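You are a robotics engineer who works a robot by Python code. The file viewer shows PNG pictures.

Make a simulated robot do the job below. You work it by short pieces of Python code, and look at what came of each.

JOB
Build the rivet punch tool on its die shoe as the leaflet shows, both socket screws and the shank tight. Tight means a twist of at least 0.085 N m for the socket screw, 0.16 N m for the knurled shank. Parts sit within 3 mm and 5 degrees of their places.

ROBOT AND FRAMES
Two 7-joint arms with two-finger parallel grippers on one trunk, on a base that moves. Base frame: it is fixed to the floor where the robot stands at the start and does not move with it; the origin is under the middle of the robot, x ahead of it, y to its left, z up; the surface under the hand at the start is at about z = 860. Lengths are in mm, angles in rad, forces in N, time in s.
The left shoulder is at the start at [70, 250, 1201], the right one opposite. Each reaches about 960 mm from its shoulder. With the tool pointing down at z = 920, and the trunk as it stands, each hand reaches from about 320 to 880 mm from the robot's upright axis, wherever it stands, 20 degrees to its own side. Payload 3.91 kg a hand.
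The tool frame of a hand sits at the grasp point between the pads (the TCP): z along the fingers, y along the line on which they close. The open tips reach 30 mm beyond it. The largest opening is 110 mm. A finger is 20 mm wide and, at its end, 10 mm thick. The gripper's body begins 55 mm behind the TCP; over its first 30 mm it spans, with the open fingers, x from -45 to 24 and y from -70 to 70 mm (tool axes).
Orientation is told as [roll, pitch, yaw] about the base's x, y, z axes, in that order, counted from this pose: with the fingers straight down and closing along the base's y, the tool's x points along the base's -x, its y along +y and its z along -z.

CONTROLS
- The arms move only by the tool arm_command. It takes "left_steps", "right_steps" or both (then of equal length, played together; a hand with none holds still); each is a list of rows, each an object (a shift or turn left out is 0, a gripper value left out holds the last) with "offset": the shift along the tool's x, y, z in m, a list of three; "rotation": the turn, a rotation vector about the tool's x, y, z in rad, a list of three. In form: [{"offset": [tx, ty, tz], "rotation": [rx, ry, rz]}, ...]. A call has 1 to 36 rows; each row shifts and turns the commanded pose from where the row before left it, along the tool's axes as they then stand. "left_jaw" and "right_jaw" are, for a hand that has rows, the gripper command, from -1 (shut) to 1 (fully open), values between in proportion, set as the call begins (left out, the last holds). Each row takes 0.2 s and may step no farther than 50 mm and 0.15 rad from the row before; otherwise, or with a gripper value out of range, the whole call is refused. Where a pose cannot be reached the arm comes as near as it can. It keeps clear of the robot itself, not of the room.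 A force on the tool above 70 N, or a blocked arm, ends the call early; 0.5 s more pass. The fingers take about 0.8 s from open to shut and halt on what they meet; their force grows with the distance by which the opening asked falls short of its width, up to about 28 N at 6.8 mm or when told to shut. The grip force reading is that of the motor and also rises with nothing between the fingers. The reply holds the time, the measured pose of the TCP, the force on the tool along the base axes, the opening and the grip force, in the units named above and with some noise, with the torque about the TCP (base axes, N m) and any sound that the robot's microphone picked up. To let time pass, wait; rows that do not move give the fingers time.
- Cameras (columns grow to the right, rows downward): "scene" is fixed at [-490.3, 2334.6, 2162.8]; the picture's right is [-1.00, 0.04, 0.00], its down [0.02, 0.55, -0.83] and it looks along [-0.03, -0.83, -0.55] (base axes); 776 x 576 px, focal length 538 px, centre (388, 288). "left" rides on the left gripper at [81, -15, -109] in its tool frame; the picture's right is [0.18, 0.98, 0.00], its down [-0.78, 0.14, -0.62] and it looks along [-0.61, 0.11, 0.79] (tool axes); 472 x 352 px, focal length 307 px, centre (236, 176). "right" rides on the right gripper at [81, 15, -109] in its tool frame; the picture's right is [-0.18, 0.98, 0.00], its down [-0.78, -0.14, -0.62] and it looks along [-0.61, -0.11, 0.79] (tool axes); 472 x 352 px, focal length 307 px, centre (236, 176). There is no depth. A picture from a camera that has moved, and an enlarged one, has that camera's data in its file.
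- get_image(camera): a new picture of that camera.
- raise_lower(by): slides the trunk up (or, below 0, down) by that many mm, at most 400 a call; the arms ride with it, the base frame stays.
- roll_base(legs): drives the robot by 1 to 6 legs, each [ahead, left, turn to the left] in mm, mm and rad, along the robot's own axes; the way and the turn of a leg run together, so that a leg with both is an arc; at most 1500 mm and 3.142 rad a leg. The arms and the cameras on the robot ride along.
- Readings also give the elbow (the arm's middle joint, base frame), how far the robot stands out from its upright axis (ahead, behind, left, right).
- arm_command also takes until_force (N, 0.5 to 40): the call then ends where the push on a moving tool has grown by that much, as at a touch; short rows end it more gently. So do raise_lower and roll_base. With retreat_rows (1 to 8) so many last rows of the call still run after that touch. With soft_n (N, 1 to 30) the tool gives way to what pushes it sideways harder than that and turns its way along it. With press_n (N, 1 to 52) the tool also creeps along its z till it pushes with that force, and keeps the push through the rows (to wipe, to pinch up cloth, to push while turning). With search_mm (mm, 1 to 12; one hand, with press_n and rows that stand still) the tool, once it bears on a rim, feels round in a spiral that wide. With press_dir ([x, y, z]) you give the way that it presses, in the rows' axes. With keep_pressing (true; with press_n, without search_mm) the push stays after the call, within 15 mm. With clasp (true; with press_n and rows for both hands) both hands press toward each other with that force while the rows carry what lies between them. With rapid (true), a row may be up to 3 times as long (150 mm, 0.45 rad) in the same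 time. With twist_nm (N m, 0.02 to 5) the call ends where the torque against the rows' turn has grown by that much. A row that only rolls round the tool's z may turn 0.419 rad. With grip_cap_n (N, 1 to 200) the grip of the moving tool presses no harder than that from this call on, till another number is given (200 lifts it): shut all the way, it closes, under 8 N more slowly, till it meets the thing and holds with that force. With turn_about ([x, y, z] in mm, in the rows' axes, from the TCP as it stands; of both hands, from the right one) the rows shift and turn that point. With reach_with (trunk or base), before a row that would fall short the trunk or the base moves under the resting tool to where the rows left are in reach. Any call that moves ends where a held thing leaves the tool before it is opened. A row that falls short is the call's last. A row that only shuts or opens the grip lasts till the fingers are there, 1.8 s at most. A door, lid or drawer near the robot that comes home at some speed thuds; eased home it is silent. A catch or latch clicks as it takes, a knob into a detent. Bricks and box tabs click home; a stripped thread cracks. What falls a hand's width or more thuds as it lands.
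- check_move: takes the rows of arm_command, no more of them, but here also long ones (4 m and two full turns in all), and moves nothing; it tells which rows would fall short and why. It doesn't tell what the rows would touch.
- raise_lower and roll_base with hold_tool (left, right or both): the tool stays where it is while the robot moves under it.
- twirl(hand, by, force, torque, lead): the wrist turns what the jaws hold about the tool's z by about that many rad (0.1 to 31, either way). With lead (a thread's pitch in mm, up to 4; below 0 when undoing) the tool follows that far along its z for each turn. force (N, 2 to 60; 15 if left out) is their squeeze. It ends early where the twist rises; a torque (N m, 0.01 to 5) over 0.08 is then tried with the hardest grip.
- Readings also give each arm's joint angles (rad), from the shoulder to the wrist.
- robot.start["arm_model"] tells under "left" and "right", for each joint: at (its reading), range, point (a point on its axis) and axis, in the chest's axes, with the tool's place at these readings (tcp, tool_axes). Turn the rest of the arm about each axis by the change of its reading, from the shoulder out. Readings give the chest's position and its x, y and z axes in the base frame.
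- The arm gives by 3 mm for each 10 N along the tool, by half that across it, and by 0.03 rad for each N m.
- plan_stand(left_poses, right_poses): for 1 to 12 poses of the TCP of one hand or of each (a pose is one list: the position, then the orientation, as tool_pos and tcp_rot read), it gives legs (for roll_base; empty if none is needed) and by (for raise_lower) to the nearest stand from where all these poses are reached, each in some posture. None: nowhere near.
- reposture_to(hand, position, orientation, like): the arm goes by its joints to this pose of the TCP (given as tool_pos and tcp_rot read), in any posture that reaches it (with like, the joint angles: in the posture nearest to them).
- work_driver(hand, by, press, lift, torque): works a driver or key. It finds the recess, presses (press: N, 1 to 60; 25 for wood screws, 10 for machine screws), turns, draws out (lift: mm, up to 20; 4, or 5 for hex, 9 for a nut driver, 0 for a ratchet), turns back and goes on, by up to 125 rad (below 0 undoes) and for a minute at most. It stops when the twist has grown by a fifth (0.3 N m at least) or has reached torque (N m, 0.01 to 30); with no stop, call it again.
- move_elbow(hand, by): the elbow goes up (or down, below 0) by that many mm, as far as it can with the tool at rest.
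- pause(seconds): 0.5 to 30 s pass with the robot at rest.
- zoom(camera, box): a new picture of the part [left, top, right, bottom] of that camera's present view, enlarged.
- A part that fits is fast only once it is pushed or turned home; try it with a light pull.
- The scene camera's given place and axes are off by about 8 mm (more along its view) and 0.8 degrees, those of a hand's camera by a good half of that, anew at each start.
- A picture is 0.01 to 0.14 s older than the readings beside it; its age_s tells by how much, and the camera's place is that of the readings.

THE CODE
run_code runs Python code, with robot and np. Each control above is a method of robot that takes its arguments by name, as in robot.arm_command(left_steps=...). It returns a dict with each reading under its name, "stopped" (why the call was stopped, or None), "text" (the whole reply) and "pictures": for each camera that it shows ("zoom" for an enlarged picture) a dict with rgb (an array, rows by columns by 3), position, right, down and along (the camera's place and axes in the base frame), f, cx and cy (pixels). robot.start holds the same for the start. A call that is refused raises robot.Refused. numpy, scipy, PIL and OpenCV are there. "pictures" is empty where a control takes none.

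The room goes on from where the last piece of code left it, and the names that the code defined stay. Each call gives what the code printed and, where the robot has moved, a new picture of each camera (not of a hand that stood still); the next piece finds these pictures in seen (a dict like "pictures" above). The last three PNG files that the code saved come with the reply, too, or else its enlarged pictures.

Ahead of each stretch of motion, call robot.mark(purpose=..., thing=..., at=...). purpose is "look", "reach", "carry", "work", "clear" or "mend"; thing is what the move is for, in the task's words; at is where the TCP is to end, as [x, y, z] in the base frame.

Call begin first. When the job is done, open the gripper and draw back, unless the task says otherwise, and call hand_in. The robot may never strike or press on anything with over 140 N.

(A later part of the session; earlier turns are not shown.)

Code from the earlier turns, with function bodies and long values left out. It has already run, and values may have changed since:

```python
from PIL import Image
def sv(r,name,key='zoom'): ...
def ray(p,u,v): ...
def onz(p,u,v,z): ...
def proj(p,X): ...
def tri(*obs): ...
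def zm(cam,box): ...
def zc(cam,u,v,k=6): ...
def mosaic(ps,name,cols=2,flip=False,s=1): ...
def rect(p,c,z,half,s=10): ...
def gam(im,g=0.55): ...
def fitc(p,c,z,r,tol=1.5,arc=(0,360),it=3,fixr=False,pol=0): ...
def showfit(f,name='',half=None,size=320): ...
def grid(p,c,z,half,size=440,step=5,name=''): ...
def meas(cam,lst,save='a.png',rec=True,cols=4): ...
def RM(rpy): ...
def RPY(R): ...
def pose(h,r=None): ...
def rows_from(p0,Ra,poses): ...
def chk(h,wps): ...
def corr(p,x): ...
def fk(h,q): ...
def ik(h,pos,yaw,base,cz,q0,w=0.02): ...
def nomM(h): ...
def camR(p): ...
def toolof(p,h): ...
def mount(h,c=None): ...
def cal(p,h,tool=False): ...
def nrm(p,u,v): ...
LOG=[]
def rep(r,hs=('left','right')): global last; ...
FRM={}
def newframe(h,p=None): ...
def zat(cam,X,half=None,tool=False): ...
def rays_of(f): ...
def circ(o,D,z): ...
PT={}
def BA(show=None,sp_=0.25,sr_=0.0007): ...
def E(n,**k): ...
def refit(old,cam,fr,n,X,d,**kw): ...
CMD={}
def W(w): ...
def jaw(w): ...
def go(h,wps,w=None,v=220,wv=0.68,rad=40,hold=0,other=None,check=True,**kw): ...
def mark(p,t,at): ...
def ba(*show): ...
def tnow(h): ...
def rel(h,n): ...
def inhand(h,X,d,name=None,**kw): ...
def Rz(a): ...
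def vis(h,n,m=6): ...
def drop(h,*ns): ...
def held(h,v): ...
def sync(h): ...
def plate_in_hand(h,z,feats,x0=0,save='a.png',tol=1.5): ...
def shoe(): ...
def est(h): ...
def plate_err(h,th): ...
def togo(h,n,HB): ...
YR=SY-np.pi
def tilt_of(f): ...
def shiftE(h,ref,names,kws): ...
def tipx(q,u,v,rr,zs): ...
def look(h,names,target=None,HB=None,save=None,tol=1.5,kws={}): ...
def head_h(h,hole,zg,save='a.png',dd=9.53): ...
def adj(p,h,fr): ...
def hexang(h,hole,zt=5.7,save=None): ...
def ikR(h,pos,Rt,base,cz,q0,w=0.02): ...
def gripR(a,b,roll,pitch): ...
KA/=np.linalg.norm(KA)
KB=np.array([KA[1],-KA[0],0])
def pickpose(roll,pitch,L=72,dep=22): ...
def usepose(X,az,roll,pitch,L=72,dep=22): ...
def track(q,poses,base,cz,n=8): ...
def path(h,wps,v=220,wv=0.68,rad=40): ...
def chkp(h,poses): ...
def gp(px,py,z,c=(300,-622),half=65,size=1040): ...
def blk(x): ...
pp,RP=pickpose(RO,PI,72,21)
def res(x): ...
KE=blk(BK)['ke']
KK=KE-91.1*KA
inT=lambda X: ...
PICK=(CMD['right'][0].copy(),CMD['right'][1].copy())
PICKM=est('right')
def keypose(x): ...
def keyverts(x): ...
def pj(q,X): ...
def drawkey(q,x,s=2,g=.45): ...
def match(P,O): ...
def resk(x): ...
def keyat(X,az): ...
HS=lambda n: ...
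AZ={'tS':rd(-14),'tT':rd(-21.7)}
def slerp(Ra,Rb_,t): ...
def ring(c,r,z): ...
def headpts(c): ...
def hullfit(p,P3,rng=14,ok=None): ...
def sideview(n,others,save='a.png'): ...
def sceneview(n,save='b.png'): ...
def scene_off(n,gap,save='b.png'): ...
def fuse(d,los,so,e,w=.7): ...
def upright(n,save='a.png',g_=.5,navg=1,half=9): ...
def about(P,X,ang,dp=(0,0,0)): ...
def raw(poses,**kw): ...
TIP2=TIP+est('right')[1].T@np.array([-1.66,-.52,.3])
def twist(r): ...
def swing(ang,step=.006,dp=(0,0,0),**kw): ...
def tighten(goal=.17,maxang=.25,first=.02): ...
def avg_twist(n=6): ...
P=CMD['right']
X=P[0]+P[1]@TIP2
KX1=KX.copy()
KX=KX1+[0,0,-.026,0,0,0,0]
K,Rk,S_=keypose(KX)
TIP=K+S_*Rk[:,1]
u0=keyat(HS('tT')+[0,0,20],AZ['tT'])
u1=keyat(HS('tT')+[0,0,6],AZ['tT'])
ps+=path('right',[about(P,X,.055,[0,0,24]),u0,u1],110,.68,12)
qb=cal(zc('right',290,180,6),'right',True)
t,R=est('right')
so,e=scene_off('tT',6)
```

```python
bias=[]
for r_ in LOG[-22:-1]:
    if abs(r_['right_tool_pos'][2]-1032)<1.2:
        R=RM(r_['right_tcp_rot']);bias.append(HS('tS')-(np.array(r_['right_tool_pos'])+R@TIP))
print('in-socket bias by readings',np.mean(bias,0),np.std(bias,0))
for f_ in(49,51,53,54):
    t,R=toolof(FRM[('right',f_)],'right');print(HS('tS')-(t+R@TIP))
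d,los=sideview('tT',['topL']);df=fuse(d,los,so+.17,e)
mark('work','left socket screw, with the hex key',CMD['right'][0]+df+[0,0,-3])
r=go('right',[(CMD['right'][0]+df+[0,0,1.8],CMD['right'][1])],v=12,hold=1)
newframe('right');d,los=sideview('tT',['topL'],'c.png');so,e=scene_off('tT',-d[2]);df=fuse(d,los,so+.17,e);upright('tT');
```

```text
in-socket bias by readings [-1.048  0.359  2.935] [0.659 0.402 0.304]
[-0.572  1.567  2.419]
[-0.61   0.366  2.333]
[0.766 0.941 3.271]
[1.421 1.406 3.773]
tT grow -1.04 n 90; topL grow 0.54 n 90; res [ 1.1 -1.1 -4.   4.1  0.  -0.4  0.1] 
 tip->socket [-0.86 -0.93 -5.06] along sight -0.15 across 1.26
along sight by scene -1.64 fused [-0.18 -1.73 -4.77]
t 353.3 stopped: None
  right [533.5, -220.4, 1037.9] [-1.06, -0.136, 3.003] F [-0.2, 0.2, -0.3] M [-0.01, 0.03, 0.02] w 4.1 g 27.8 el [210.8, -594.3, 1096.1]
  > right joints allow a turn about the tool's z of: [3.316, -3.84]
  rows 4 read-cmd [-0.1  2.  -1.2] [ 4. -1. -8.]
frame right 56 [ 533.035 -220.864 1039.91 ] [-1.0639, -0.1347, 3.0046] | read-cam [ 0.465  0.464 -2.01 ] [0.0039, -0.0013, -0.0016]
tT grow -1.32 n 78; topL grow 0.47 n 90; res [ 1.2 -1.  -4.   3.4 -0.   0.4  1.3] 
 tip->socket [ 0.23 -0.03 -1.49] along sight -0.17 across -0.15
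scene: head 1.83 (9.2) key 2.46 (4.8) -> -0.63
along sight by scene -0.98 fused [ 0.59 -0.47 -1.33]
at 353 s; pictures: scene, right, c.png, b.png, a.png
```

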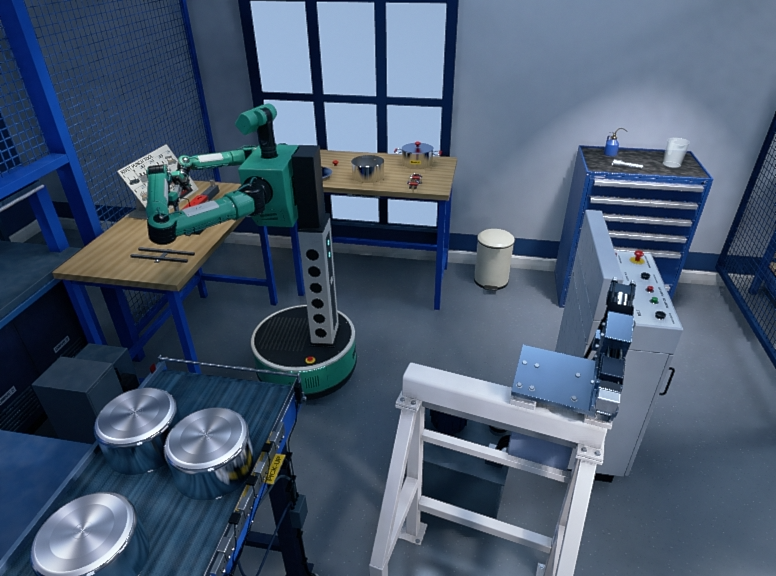

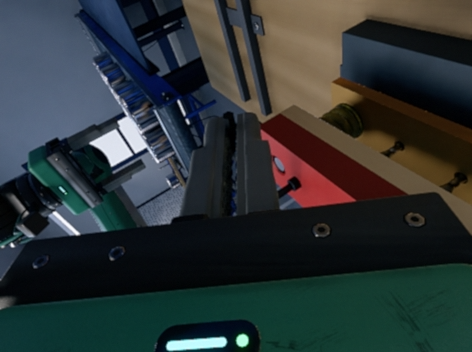

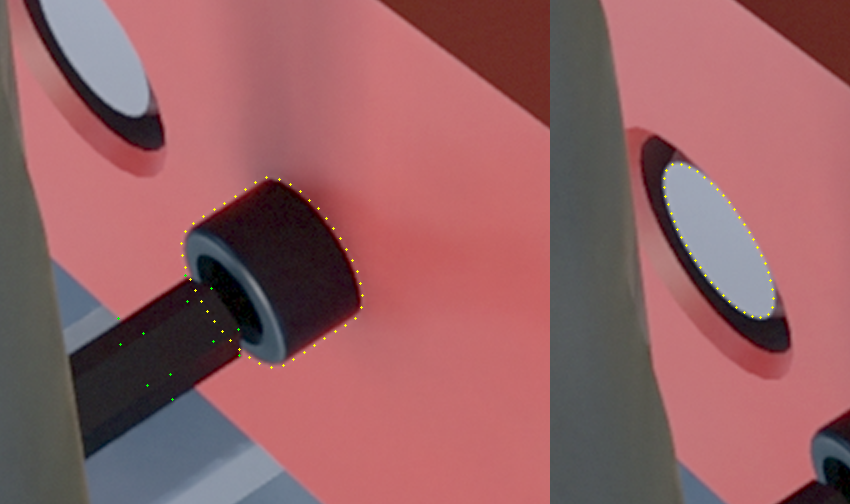

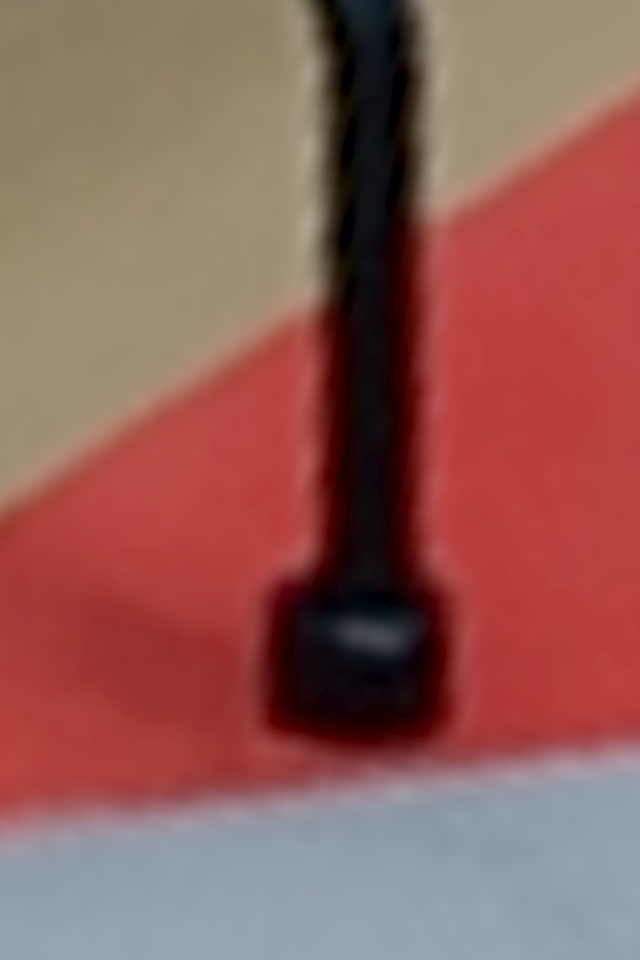

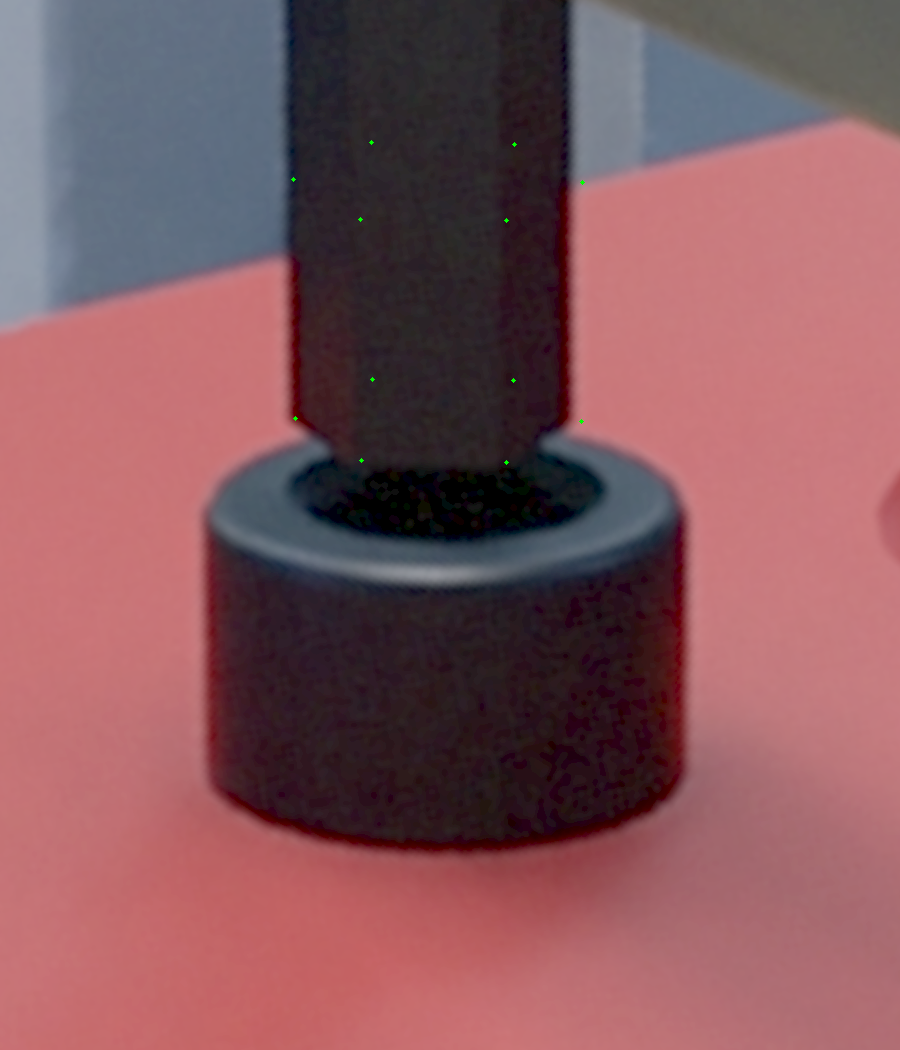

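```python
import inspect
P=CMD['right'];X=P[0]+P[1]@TIP2
mark('work','hex key into the left socket screw',P[0]+[.6,-.1,-6])
ps=[about(P,X,0,(.6,-.1,-.5)),about(P,X,0,(.6,-.1,-1.2))]+[about(P,X,0,(.6,-.1,-1.2))]*6
r=raw(ps,press_n=2.8,press_dir=list(Rk[:,1]))
print(r['text'])
```

```text
t 355.1 stopped: None
  right [535.1, -222.7, 1032.1] [-1.066, -0.142, 3.006] F [0.2, -1.2, 3.9] M [0.15, 0.18, 0.01] w 4.2 g 27.8 el [213.1, -587.7, 1091.9]
  > right joints allow a turn about the tool's z of: [3.316, -3.665]
  mean F [-0.07, -0.12, 1.35]
clock: 355.1
left_tool_pos: [439.8, 160.4, 1109.2]
left_tcp_rot: [0.003, 0.003, 1.367]
left_force: [0.2, -0.2, 0.4]
left_mean force: [0.19, -0.17, -0.04]
left_moment: [-0.03, -0.03, 0.0]
left_width: 76.1
left_grasp_force: 0.1
left_joint angles: [1.618, 0.965, -1.332, 2.136, -1.396, 1.789, -0.456]
left_elbow: [326.2, 503.0, 1213.6]
right_tool_pos: [535.1, -222.7, 1032.1]
right_tcp_rot: [-1.066, -0.142, 3.006]
right_force: [0.2, -1.2, 3.9]
right_mean force: [-0.07, -0.12, 1.35]
right_moment: [0.15, 0.18, 0.01]
right_width: 4.2
right_grasp_force: 27.8
right_joint angles: [1.157, 0.824, -1.173, 1.644, -0.937, 1.042, 0.628]
right_elbow: [213.1, -587.7, 1091.9]
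right joints allow a turn about the tool's z of: [3.316, -3.665]
trunk travel left (down, up): [-636.0, 304.0]
robot x, y, heading: [-56.2, -18.9, -0.122]
stands out: [722.0, 290.0, 642.0, 614.0]
chest position: [-50.5, -21.0, 1200.5]
chest axes: [[0.9922, -0.1243, -0.0036], [0.1243, 0.9922, -0.0001], [0.0035, -0.0004, 1.0]]
at 355 s; pictures: scene, right
```

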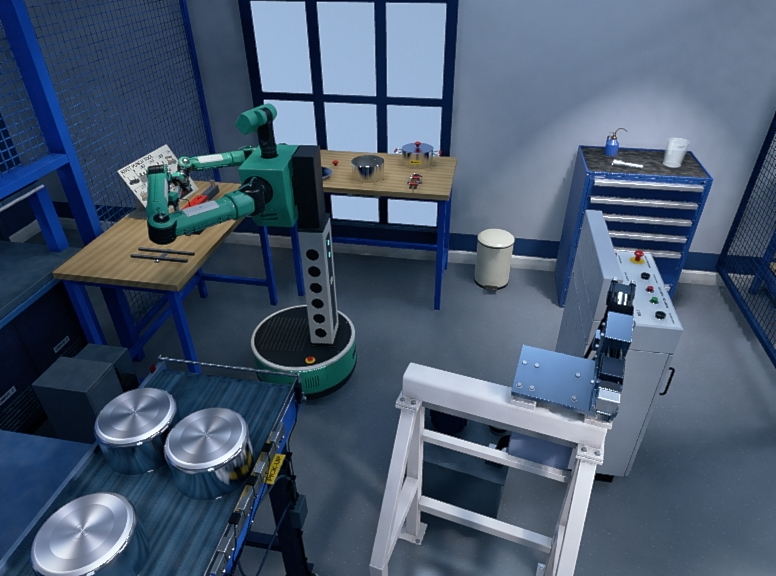

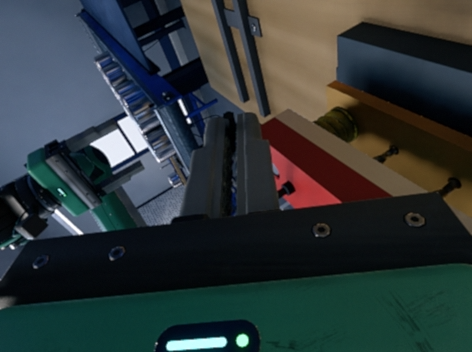

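```python
newframe('right');CMD['right']=est('right');print(CMD['right'][0], CMD['right'][0]+CMD['right'][1]@TIP, HS('tT'))
im=upright('tT','a.png')
im2,g,zz,e=sceneview('tT','b.png')
```

```text
frame right 57 [ 533.799 -221.946 1032.326] [-1.0661, -0.1427, 3.0059] | read-cam [ 1.301 -0.754 -0.226] [0.0001, 0.0007, 0.0001]
[ 534.449 -222.323 1032.213] [ 467.44  -177.511  990.407] [ 466.856 -176.312  993.627]
at 355 s; pictures: a.png, b.png
```

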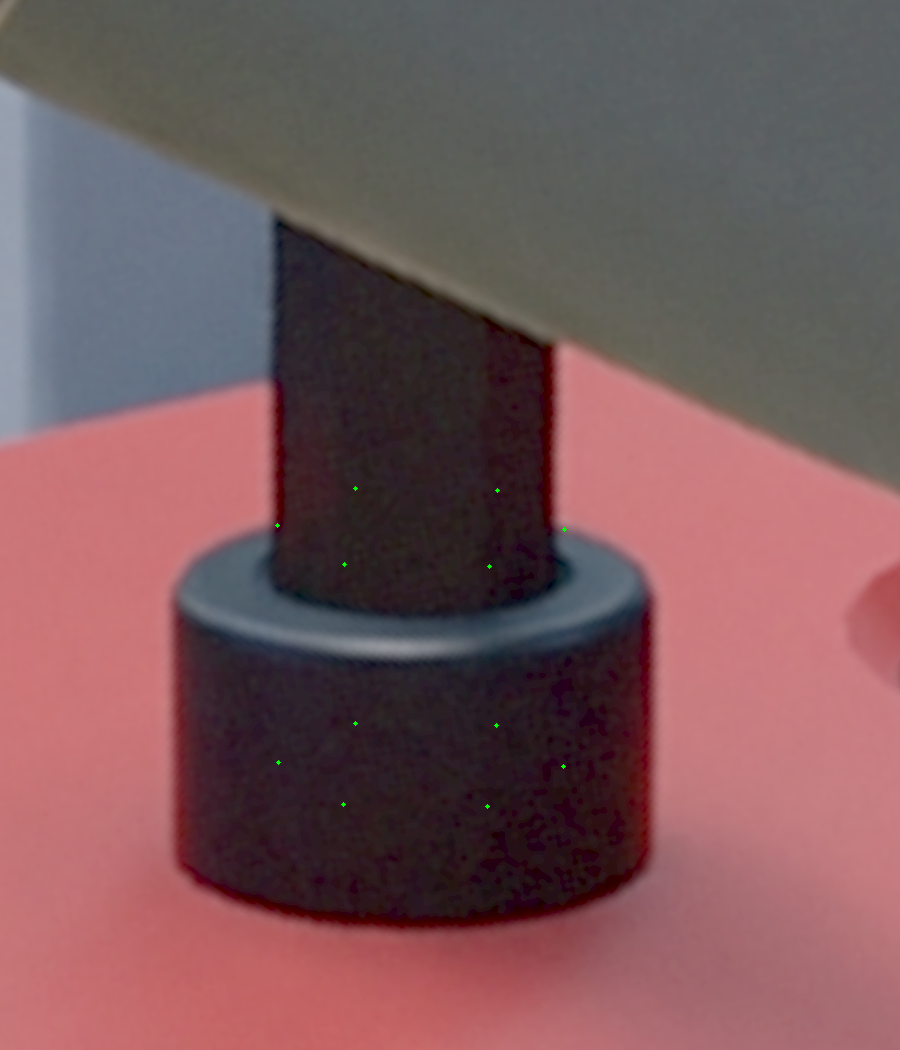

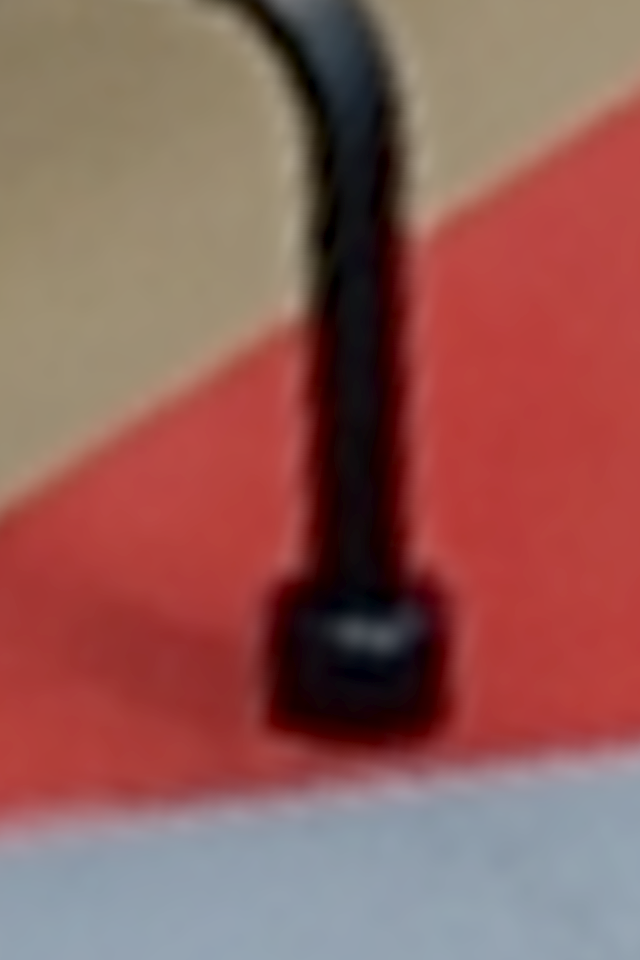

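```python
P=CMD['right'];X=P[0]+P[1]@TIP2
mark('work','tighten the left socket screw with the hex key',about(P,X,-.24)[0])
r,tw=swing(-.24,.012,dp=(0,0,-.3),until_force=4.5)
print(r['text'][-900:])
```

```text
t 358.1 stopped: stopped in row 12 (right hand): the force on the tool changed by as much as was asked; the commanded pose now lies on the row's line, as far along as the tool got
  right [529.7, -229.4, 1031.7] [-1.061, -0.143, 2.881] F [0.7, 0.5, 3.7] M [0.13, 0.09, 0.1] w 4.1 g 28.4 el [192.4, -603.9, 1097.9]
  > right joints allow a turn about the tool's z of: [3.316, -3.84]
  > stopped in row 12 (right hand): the force on the tool changed by as much as was asked; the commanded pose now lies on the row's line, as far along as the tool got
frame right 58 [ 527.934 -229.905 1031.525] [-1.0617, -0.1433, 2.881] | read-cam [1.766 0.505 0.175] [0.0007, 0.0003, 0.0]
  lever 0.068 + couple 0.10 = 0.168  az -29.1
rasp_force: 0.0
left_joint angles: [1.618, 0.965, -1.332, 2.135, -1.396, 1.789, -0.456]
left_elbow: [326.2, 503.0, 1213.6]
right_tool_pos: [529.7, -229.4, 1031.7]
right_tcp_rot: [-1.061, -0.143, 2.881]
right_force: [0.7, 0.5, 3.7]
right_moment: [0.13, 0.09, 0.1]
right_width: 4.1
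right_grasp_force: 28.4
right_joint angles: [1.15, 0.887, -1.187, 1.733, -0.997, 0.916, 0.742]
right_elbow: [192.4, -603.9, 1097.9]
right joints allow a turn about the tool's z of: [3.316, -3.84]
trunk travel left (down, up): [-636.0, 304.0]
robot x, y, heading: [-56.2, -19.0, -0.122]
stands out: [702.0, 290.0, 642.0, 631.0]
chest position: [-50.7, -21.0, 1200.5]
chest axes: [[0.9922, -0.1244, -0.0034], [0.1244, 0.9922, -0.0001], [0.0034, -0.0003, 1.0]]
stopped in row 12 (right hand): the force on the tool changed by as much as was asked; the commanded pose now lies on the row's line, as far along as the tool got
at 358 s; pictures: scene, right
```

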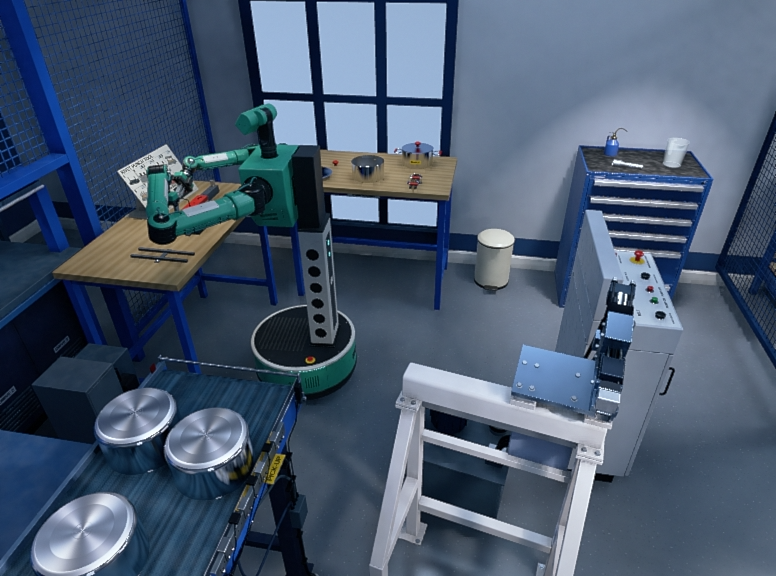

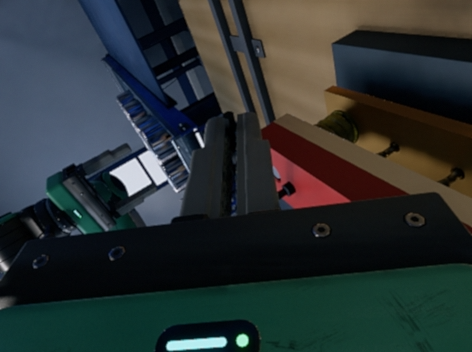

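```python
avg_twist(4)
```

```text
[0.122 0.074 0.098 0.126] mean 0.105 [0.24, 0.21, 3.49]
at 360 s; pictures: scene
```

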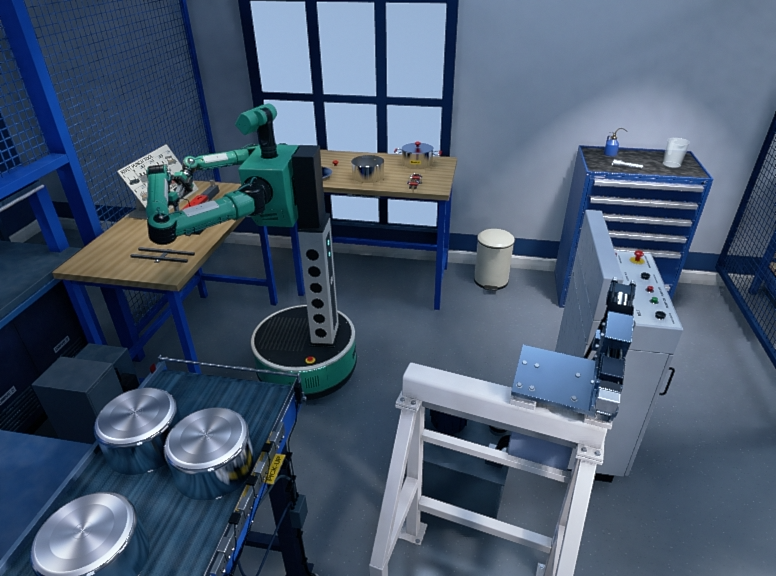

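```python
r,tw=swing(-.11,.012,dp=(-.3,-.5,.3),until_force=5)
avg_twist(3)
```

```text
t 363.1 stopped: None
  right [523.5, -235.6, 1032.1] [-1.065, -0.134, 2.772] F [0.9, 2.3, 2.8] M [0.08, -0.02, 0.06] w 4.2 g 28.3 el [172.5, -614.2, 1103.0]
  > right joints allow a turn about the tool's z of: [3.316, -4.014]
  mean F [1.14, 1.92, 3.12]
  lever 0.174 + couple 0.06 = 0.234  az -35.4
[0.279 0.237 0.158] mean 0.225 [0.41, 2.25, 1.12]
at 365 s; pictures: scene, right
```

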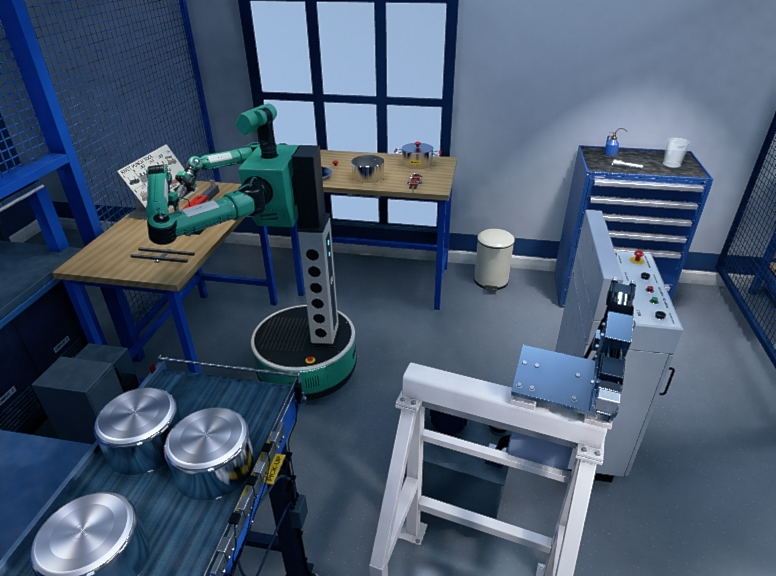

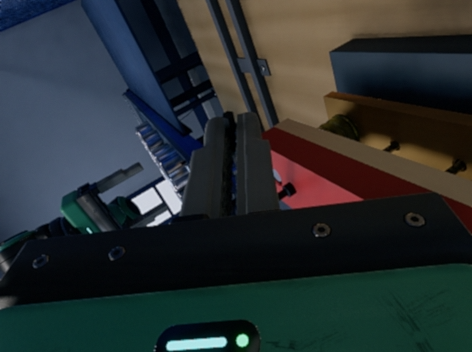

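```python
newframe('right');im=upright('tT','a.png')
print(PICK,PICKM,RP,KX,Rk,TIP,TIP2,sep='\n')
print(KE,KA,KB)
```

```text
frame right 59 [ 522.355 -234.408 1032.314] [-1.0629, -0.137, 2.7702] | read-cam [ 1.045 -1.292 -0.214] [-0.0011, 0.003, -0.0002]
(array([ 285.248, -580.198,  908.263]), array([[ 0.349,  0.847,  0.401],
       [ 0.898, -0.181, -0.401],
       [-0.268,  0.5  , -0.824]]))
(array([ 283.948, -579.546,  909.122]), array([[ 0.352,  0.847,  0.398],
       [ 0.897, -0.184, -0.402],
       [-0.268,  0.499, -0.824]]))
[[ 0.349  0.847  0.401]
 [ 0.898 -0.181 -0.401]
 [-0.268  0.5   -0.824]]
[-0.794 -0.467 -0.032  0.001 -0.246  0.005  0.119]
[[ 0.961  0.135 -0.243]
 [ 0.005  0.866  0.5  ]
 [-0.278  0.481 -0.831]]
[-65.789  28.13   55.916]
[-66.536  28.324  57.147]
[ 297.499 -568.983  891.573] [0.209 0.978 0.   ] [ 0.978 -0.209  0.   ]
at 365 s; pictures: a.png
```

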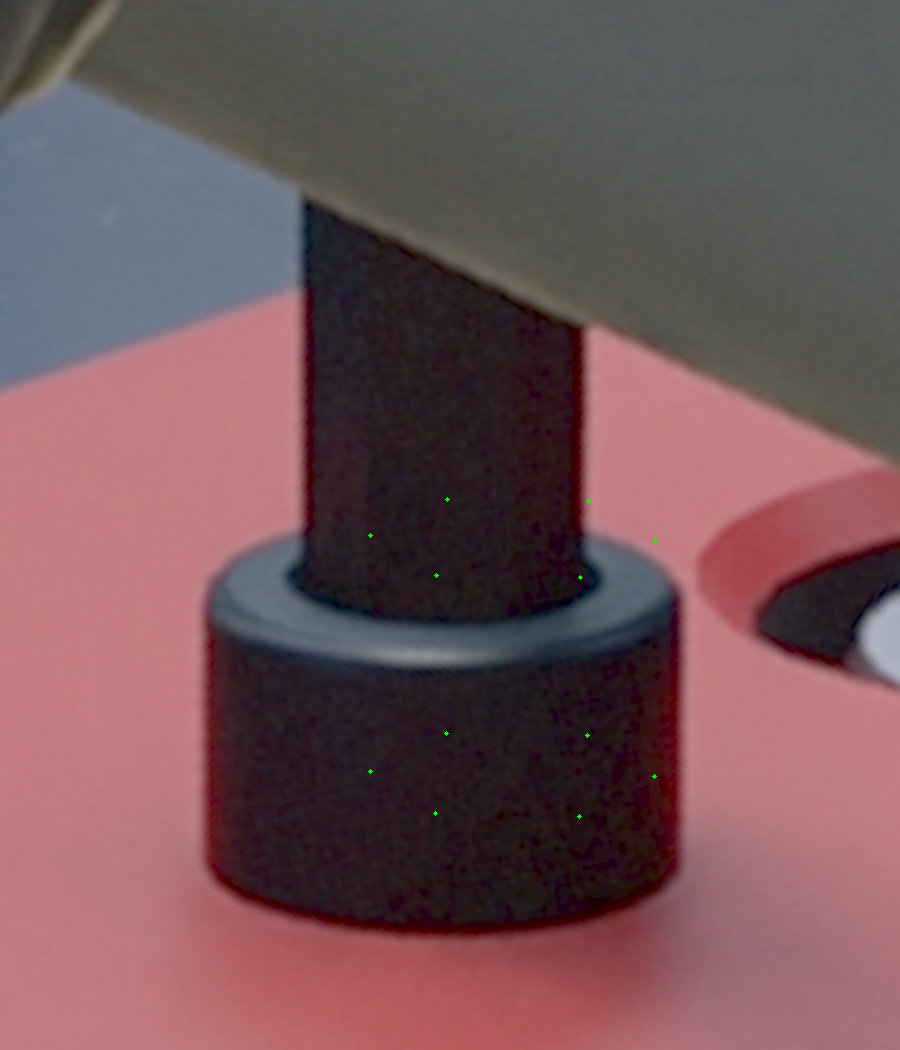

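```python
P=CMD['right'];X=P[0]+P[1]@TIP2
Kc,Rk_,S_=keypose(KX)
RS=np.stack([KA,KB,np.cross(KB,KA)],1)@Rk.T;PS=KK-RS@Kc
print('set pose',PS,RPY(RS),'pick',PICK[0],RPY(RP))
ps=[about(P,X,.03,(.1,.2,0)),about(P,X,.06,(.3,.5,0.3)),about(P,X,.075,(.3,.5,1)),about(P,X,.08,(.3,.5,3)),about(P,X,.08,(.3,.5,6)),about(P,X,.08,(.3,.5,10))]
up=ps[-1]
save_=CMD['right'];CMD['right']=up
wps=[(up[0]+[0,-5,40],up[1]),(np.array([470,-500,1090.]),slerp(RS,up[1],.4)),(PS+[25,0,70],RS),(PS+[0,0,25],RS),(PS+[0,0,7],RS)]
pp=path('right',wps,220,.68,[20,60,30,10]);print(len(pp));print(chkp('right',pp));CMD['right']=save_
for p,R in pp[::2]: print(p.round(),(p+R@TIP).round(),(p+R@[81,15,-109]).round(),(p+R@[0,0,-200]).round())
```

```text
set pose [ 285.456 -579.192  907.985] [ 0.541 -0.246 -1.92 ] pick [ 285.248 -580.198  908.263] [ 0.546 -0.271 -1.942]
21
every row is in reach
{'stopped': None, 'text': 'every row is in reach', 'every row is in reach': '', 'pictures': {}}
[ 527. -234. 1061.] [ 468. -179. 1019.] [ 580. -357. 1089.] [ 490. -405. 1158.]
[ 518. -279. 1083.] [ 455. -240. 1030.] [ 584. -387. 1134.] [ 497. -437. 1204.]
[ 507. -329. 1085.] [ 445. -313. 1021.] [ 585. -414. 1159.] [ 500. -465. 1232.]
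[ 496. -380. 1086.] [ 438. -386. 1017.] [ 578. -435. 1181.] [ 496. -486. 1256.]
[ 485. -431. 1088.] [ 436. -459. 1017.] [ 565. -453. 1196.] [ 485. -503. 1274.]
[ 470. -478. 1085.] [ 433. -526. 1018.] [ 542. -466. 1201.] [ 463. -515. 1282.]
[ 440. -513. 1068.] [ 418. -579. 1009.] [ 497. -469. 1184.] [ 420. -515. 1267.]
[ 395. -537. 1037.] [ 390. -615.  991.] [ 434. -464. 1146.] [ 357. -507. 1231.]
[ 349. -560. 1005.] [ 361. -644.  974.] [ 365. -463. 1100.] [ 288. -503. 1187.]
[ 299. -579.  958.] [ 324. -665.  942.] [ 294. -467. 1036.] [ 217. -505. 1124.]
[ 285. -579.  915.] [ 311. -665.  899.] [ 280. -467.  993.] [ 203. -505. 1081.]
at 365 s; pictures: scene
```

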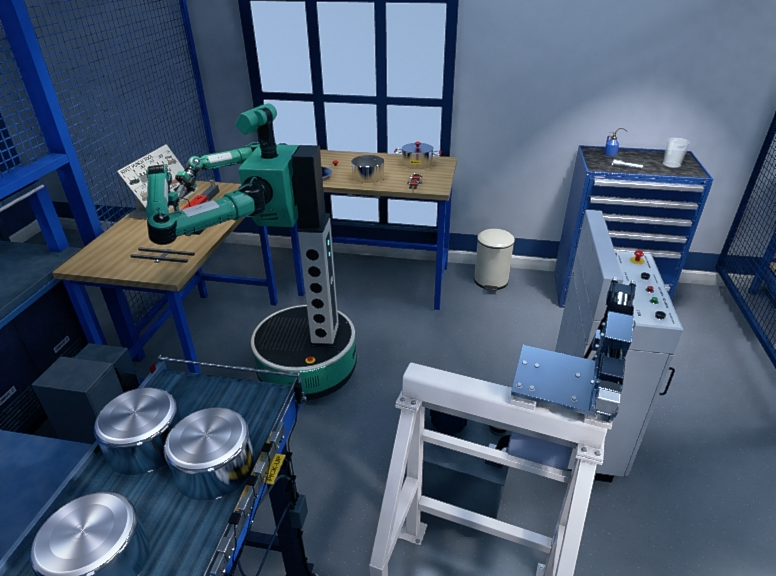

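```python
for k,v in PT.items(): print(k,np.round(v,1))
```

```text
colR [ 442.9 -289.9  905.    14. ]
topR [ 443.  -289.9  981.     5.8]
colL [ 471.8 -153.1  905.    14. ]
topL [ 471.8 -153.1  987.2    5.8]
holeR [ 452.8 -243.   889.1   11.2]
holeL [ 461.9 -200.   889.1   11.2]
sprR [ 587.4 -361.5  897.7   16. ]
pun1 [ 499.4 -505.9  933.7    6. ]
pun2 [ 507.6 -466.8  933.7    6. ]
redA [633.8   7.  896.7   9.5]
redB [662.8 143.9 896.7   9.5]
redC [648.3  75.5 896.7   6.3]
btn1 [727.7 -48.7 886.   10. ]
btn2 [792.4  46.2 886.   10. ]
strB [859.3 -36.3 871.3   9.5]
scr1 [ 483.9 -578.4  920.9    4.7]
scr2 [ 491.1 -544.5  920.9    4.8]
strA [ 829.9 -172.9  871.3    9.5]
sprL [860.6  65.9 902.7  15.8]
shank [ 475.2 -623.7  945.6   11.1]
btn1b [ 723.8 -137.5  886.    10. ]
strP [ 839.9 -126.2  871.3    4.4]
strQ [849.2 -83.2 871.3   4.4]
gryB [560.6 166.  887.9   9.5]
gryT [555.7 142.5 887.9   3.9]
gryQ [550.7 119.  887.9   5.5]
gryP [541.6  76.  887.9   5.4]
gryS [536.6  52.5 887.9   3.8]
hP [ 452.9 -242.9  966.3    5.4]
hQ [ 462.  -199.8  966.3    5.4]
hS [ 448.1 -266.4  966.3    3.8]
hT [ 466.9 -176.4  966.3    3.8]
pA [ 453.2 -243.3  976.     6. ]
pB [ 462.1 -200.2  975.7    6. ]
redS [638.8  30.5 896.7   4. ]
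redT [657.9 120.4 896.7   4. ]
rk1 [ 499.3 -505.8  906.8    4.5]
tS [ 448.1 -266.4  987.8    4. ]
tT [ 466.9 -176.3  987.8    4. ]
tC [ 457.6 -221.4  987.8    6.3]
tA [ 443.  -290.   988.8    9.5]
tB [ 471.8 -152.8  987.8    9.5]
rk2 [ 491.1 -544.6  906.8    3.1]
rk3 [ 483.8 -578.3  906.8    3.1]
at 365 s; pictures: none, as the robot has not moved
```

```python
mark('clear','hex key out of the left socket screw',up[0])
r=raw(ps,until_force=10)
if not r['stopped'] and abs(r['right_force'][2])<3:
    mark('carry','hex key back to its block',PS)
    r=go('right',wps,rad=[20,60,30,10])
    newframe('right')
    p=zat('right',KK+50*KA,half=70);Image.fromarray(gam(np.asarray(p['rgb']),.6)).resize((944,704),Image.BICUBIC).save('a.png')
    p=zat('scene',KK+50*KA,half=90);Image.fromarray(gam(np.asarray(p['rgb']),.7)).save('b.png')
```

```text
t 366.2 stopped: None
  right [528.4, -231.3, 1040.5] [-1.057, -0.133, 2.841] F [0.2, 0.1, 0.2] M [0.01, 0.02, 0.02] w 4.1 g 27.7 el [188.3, -606.1, 1103.3]
  > right joints allow a turn about the tool's z of: [3.142, -3.84]
t 371.4 stopped: None
  right [283.9, -578.6, 914.5] [0.548, -0.247, -1.926] F [0.3, -0.3, 0.3] M [0.01, -0.05, -0.01] w 4.1 g 27.9 el [-96.8, -670.2, 1215.7]
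  > right joints allow a turn about the tool's z of: [3.491, -2.618]
  rows 21 read-cmd [-1.6  0.6 -0.5] [ 7. -1. -6.]
frame right 60 [ 283.471 -579.922  915.639] [0.548, -0.2484, -1.9264] | read-cam [ 0.429  1.322 -1.139] [0.0, 0.0014, 0.0004]
Traceback (most recent call last):
  File "code108", line 8, in <module>
    p=zat('scene',KK+50*KA,half=90);Image.fromarray(gam(np.asarray(p['rgb']),.7)).save('b.png')
  File "code10", line 9, in zat
    b=cal(cur[cam],cam,tool)
  File "code9", line 21, in cal
    t,R=toolof(p,h);mp,mR=mount(h)
        ~~~~~~^^^^^
  File "code9", line 14, in toolof
    R=camR(p)@NM[h][1].T;return np.array(p['position'])-R@NM[h][0],R
              ~~^^^
KeyError: 'scene'
at 371 s; pictures: scene, right, a.png
```

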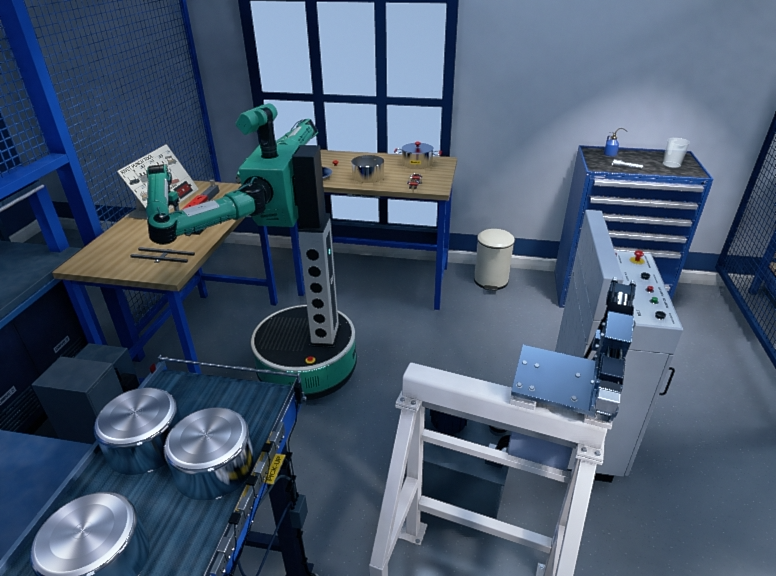

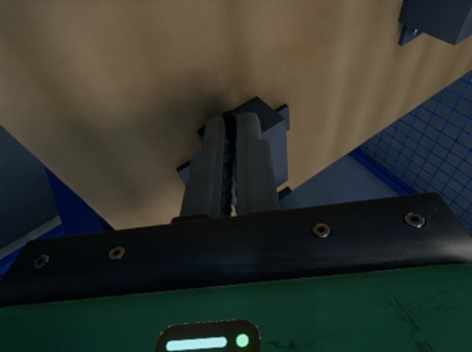

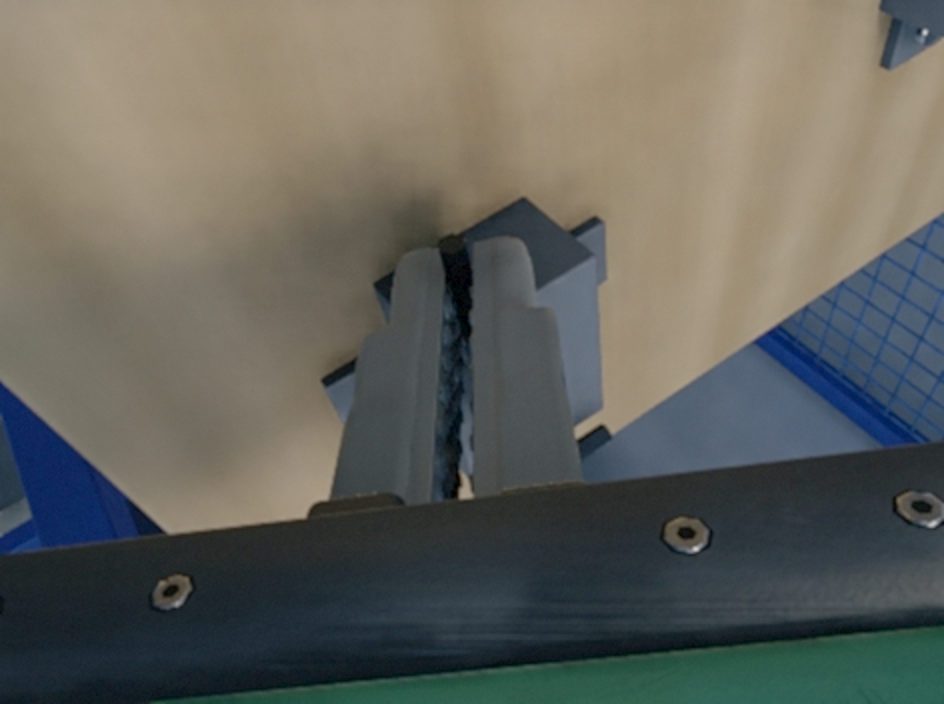

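```python
r=go('right',[(PS+[0,0,-1.0],RS)],v=9,until_force=2.5,hold=2)
newframe('right');t,R=est('right');e,tt,b=keyverts(KX);print((t+R@e.mean(0)).round(1),(t+R@Kc).round(1),(t+R@TIP).round(1),KE,KK)
p=zat('right',KK+50*KA,half=40);Image.fromarray(gam(np.asarray(p['rgb']),.6)).resize((944,704),Image.BICUBIC).save('a.png')
```

```text
t 373.3 stopped: stopped in row 7 (right hand): the force on the tool changed by as much as was asked; the commanded pose now lies on the row's line, as far along as the tool got
  right [284.2, -577.3, 908.7] [0.548, -0.247, -1.926] F [0.4, 0.1, 1.3] M [0.0, 0.0, 0.02] w 4.1 g 27.5 el [-91.0, -670.2, 1213.8]
  > right joints allow a turn about the tool's z of: [3.491, -2.618]
  > stopped in row 7 (right hand): the force on the tool changed by as much as was asked; the commanded pose now lies on the row's line, as far along as the tool got
  rows 9 read-cmd [-1.3  1.9  1.7] [ 7. -1. -6.]
frame right 61 [ 285.292 -577.913  908.869] [0.548, -0.2467, -1.9285] | read-cam [-1.092  0.613 -0.169] [-0.0, -0.0003, 0.0025]
[ 296.9 -567.5  892.4] [ 277.5 -656.5  892.6] [ 309.5 -663.5  892.8] [ 297.499 -568.983  891.573] [ 278.499 -658.08   891.573]
at 373 s; pictures: scene, right, a.png
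```

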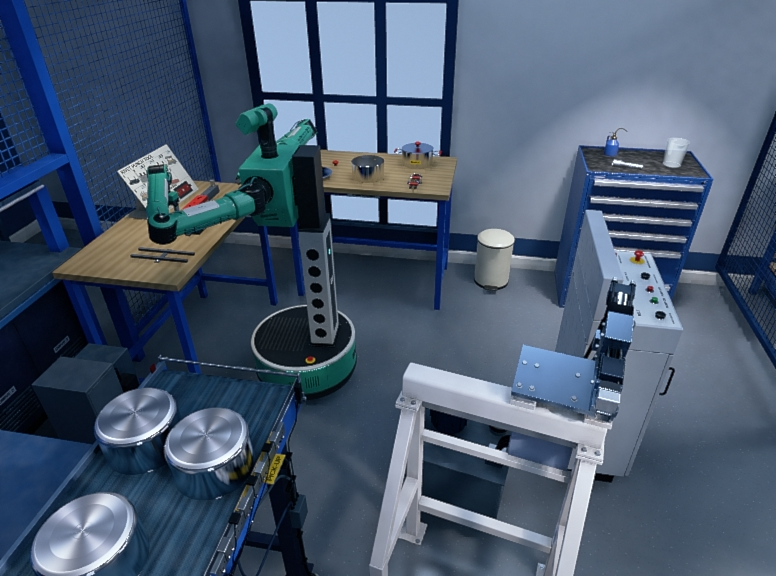

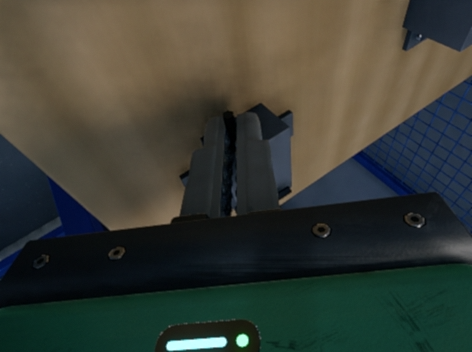

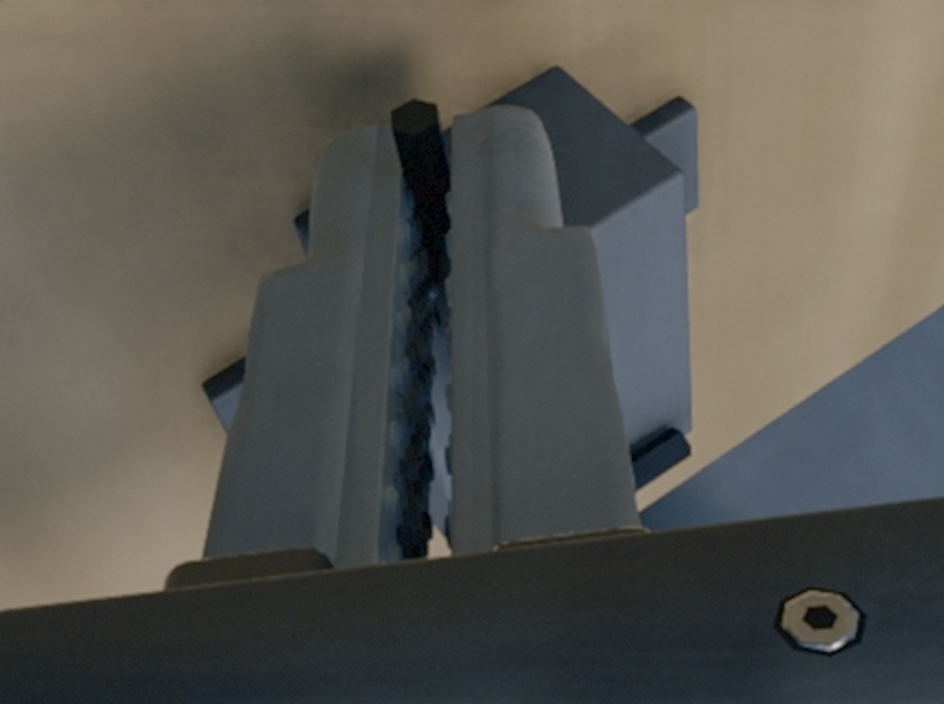

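```python
CMD['right']=est('right');P=CMD['right']
mark('clear','hex key on its block',P[0]-25*P[1][:,2])
r=go('right',[],w=20)
S0=PT['shank'][:3].copy()
wps=[(P[0]-22*P[1][:,2],P[1]),(P[0]-30*P[1][:,2]+[10,0,50],P[1]),[S0[0]-40,S0[1]+10,1005,YR],[S0[0],S0[1],992,YR]]
mark('reach','knurled shank',[S0[0],S0[1],948])
r=go('right',wps,w=42,rad=[12,30,25])
newframe('right');m=meas('right',[E('shank',tol=1.5),E('rk3',tol=1.5),E('rk2',tol=1.5),E('rk1',tol=1.5)],'a.png')
p=zat('right',S0-[0,0,18],half=30);Image.fromarray(gam(np.asarray(p['rgb']),.6)).resize((944,704),Image.BICUBIC).save('b.png')
```

```text
t 373.9 stopped: None
  right [284.1, -576.9, 908.7] [0.546, -0.247, -1.926] F [0.3, 0.1, -0.7] M [0.01, -0.04, 0.01] w 20.0 g 0.0 el [-91.0, -670.2, 1213.8]
  > right joints allow a turn about the tool's z of: [3.491, -2.618]
  rows 1 read-cmd [-0.6  0.7 -0.1] [-2. -0.  1.]
t 376.1 stopped: None
  right [478.4, -625.0, 992.4] [-0.001, 0.001, -1.774] F [-0.2, 0.0, 0.9] M [-0.02, -0.06, -0.03] w 41.7 g 0.1 el [105.6, -658.4, 1169.6]
  > right joints allow a turn about the tool's z of: [4.189, -1.745]
  rows 9 read-cmd [ 3.2 -1.3  0.4] [-1.  1.  3.]
frame right 62 [ 477.751 -624.382  992.069] [-0.0012, 0.0018, -1.7765] | read-cam [ 0.649 -0.618  0.331] [0.0002, -0.0008, 0.0025]
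shank    [ 473.589 -624.796  945.588] d 22.26 n 71 rms 0.010
rk3      [ 483.536 -579.798  906.805] d 6.14 n 72 rms 0.011
rk2 no fit
rk1 no fit
at 376 s; pictures: scene, right, a.png, b.png
```

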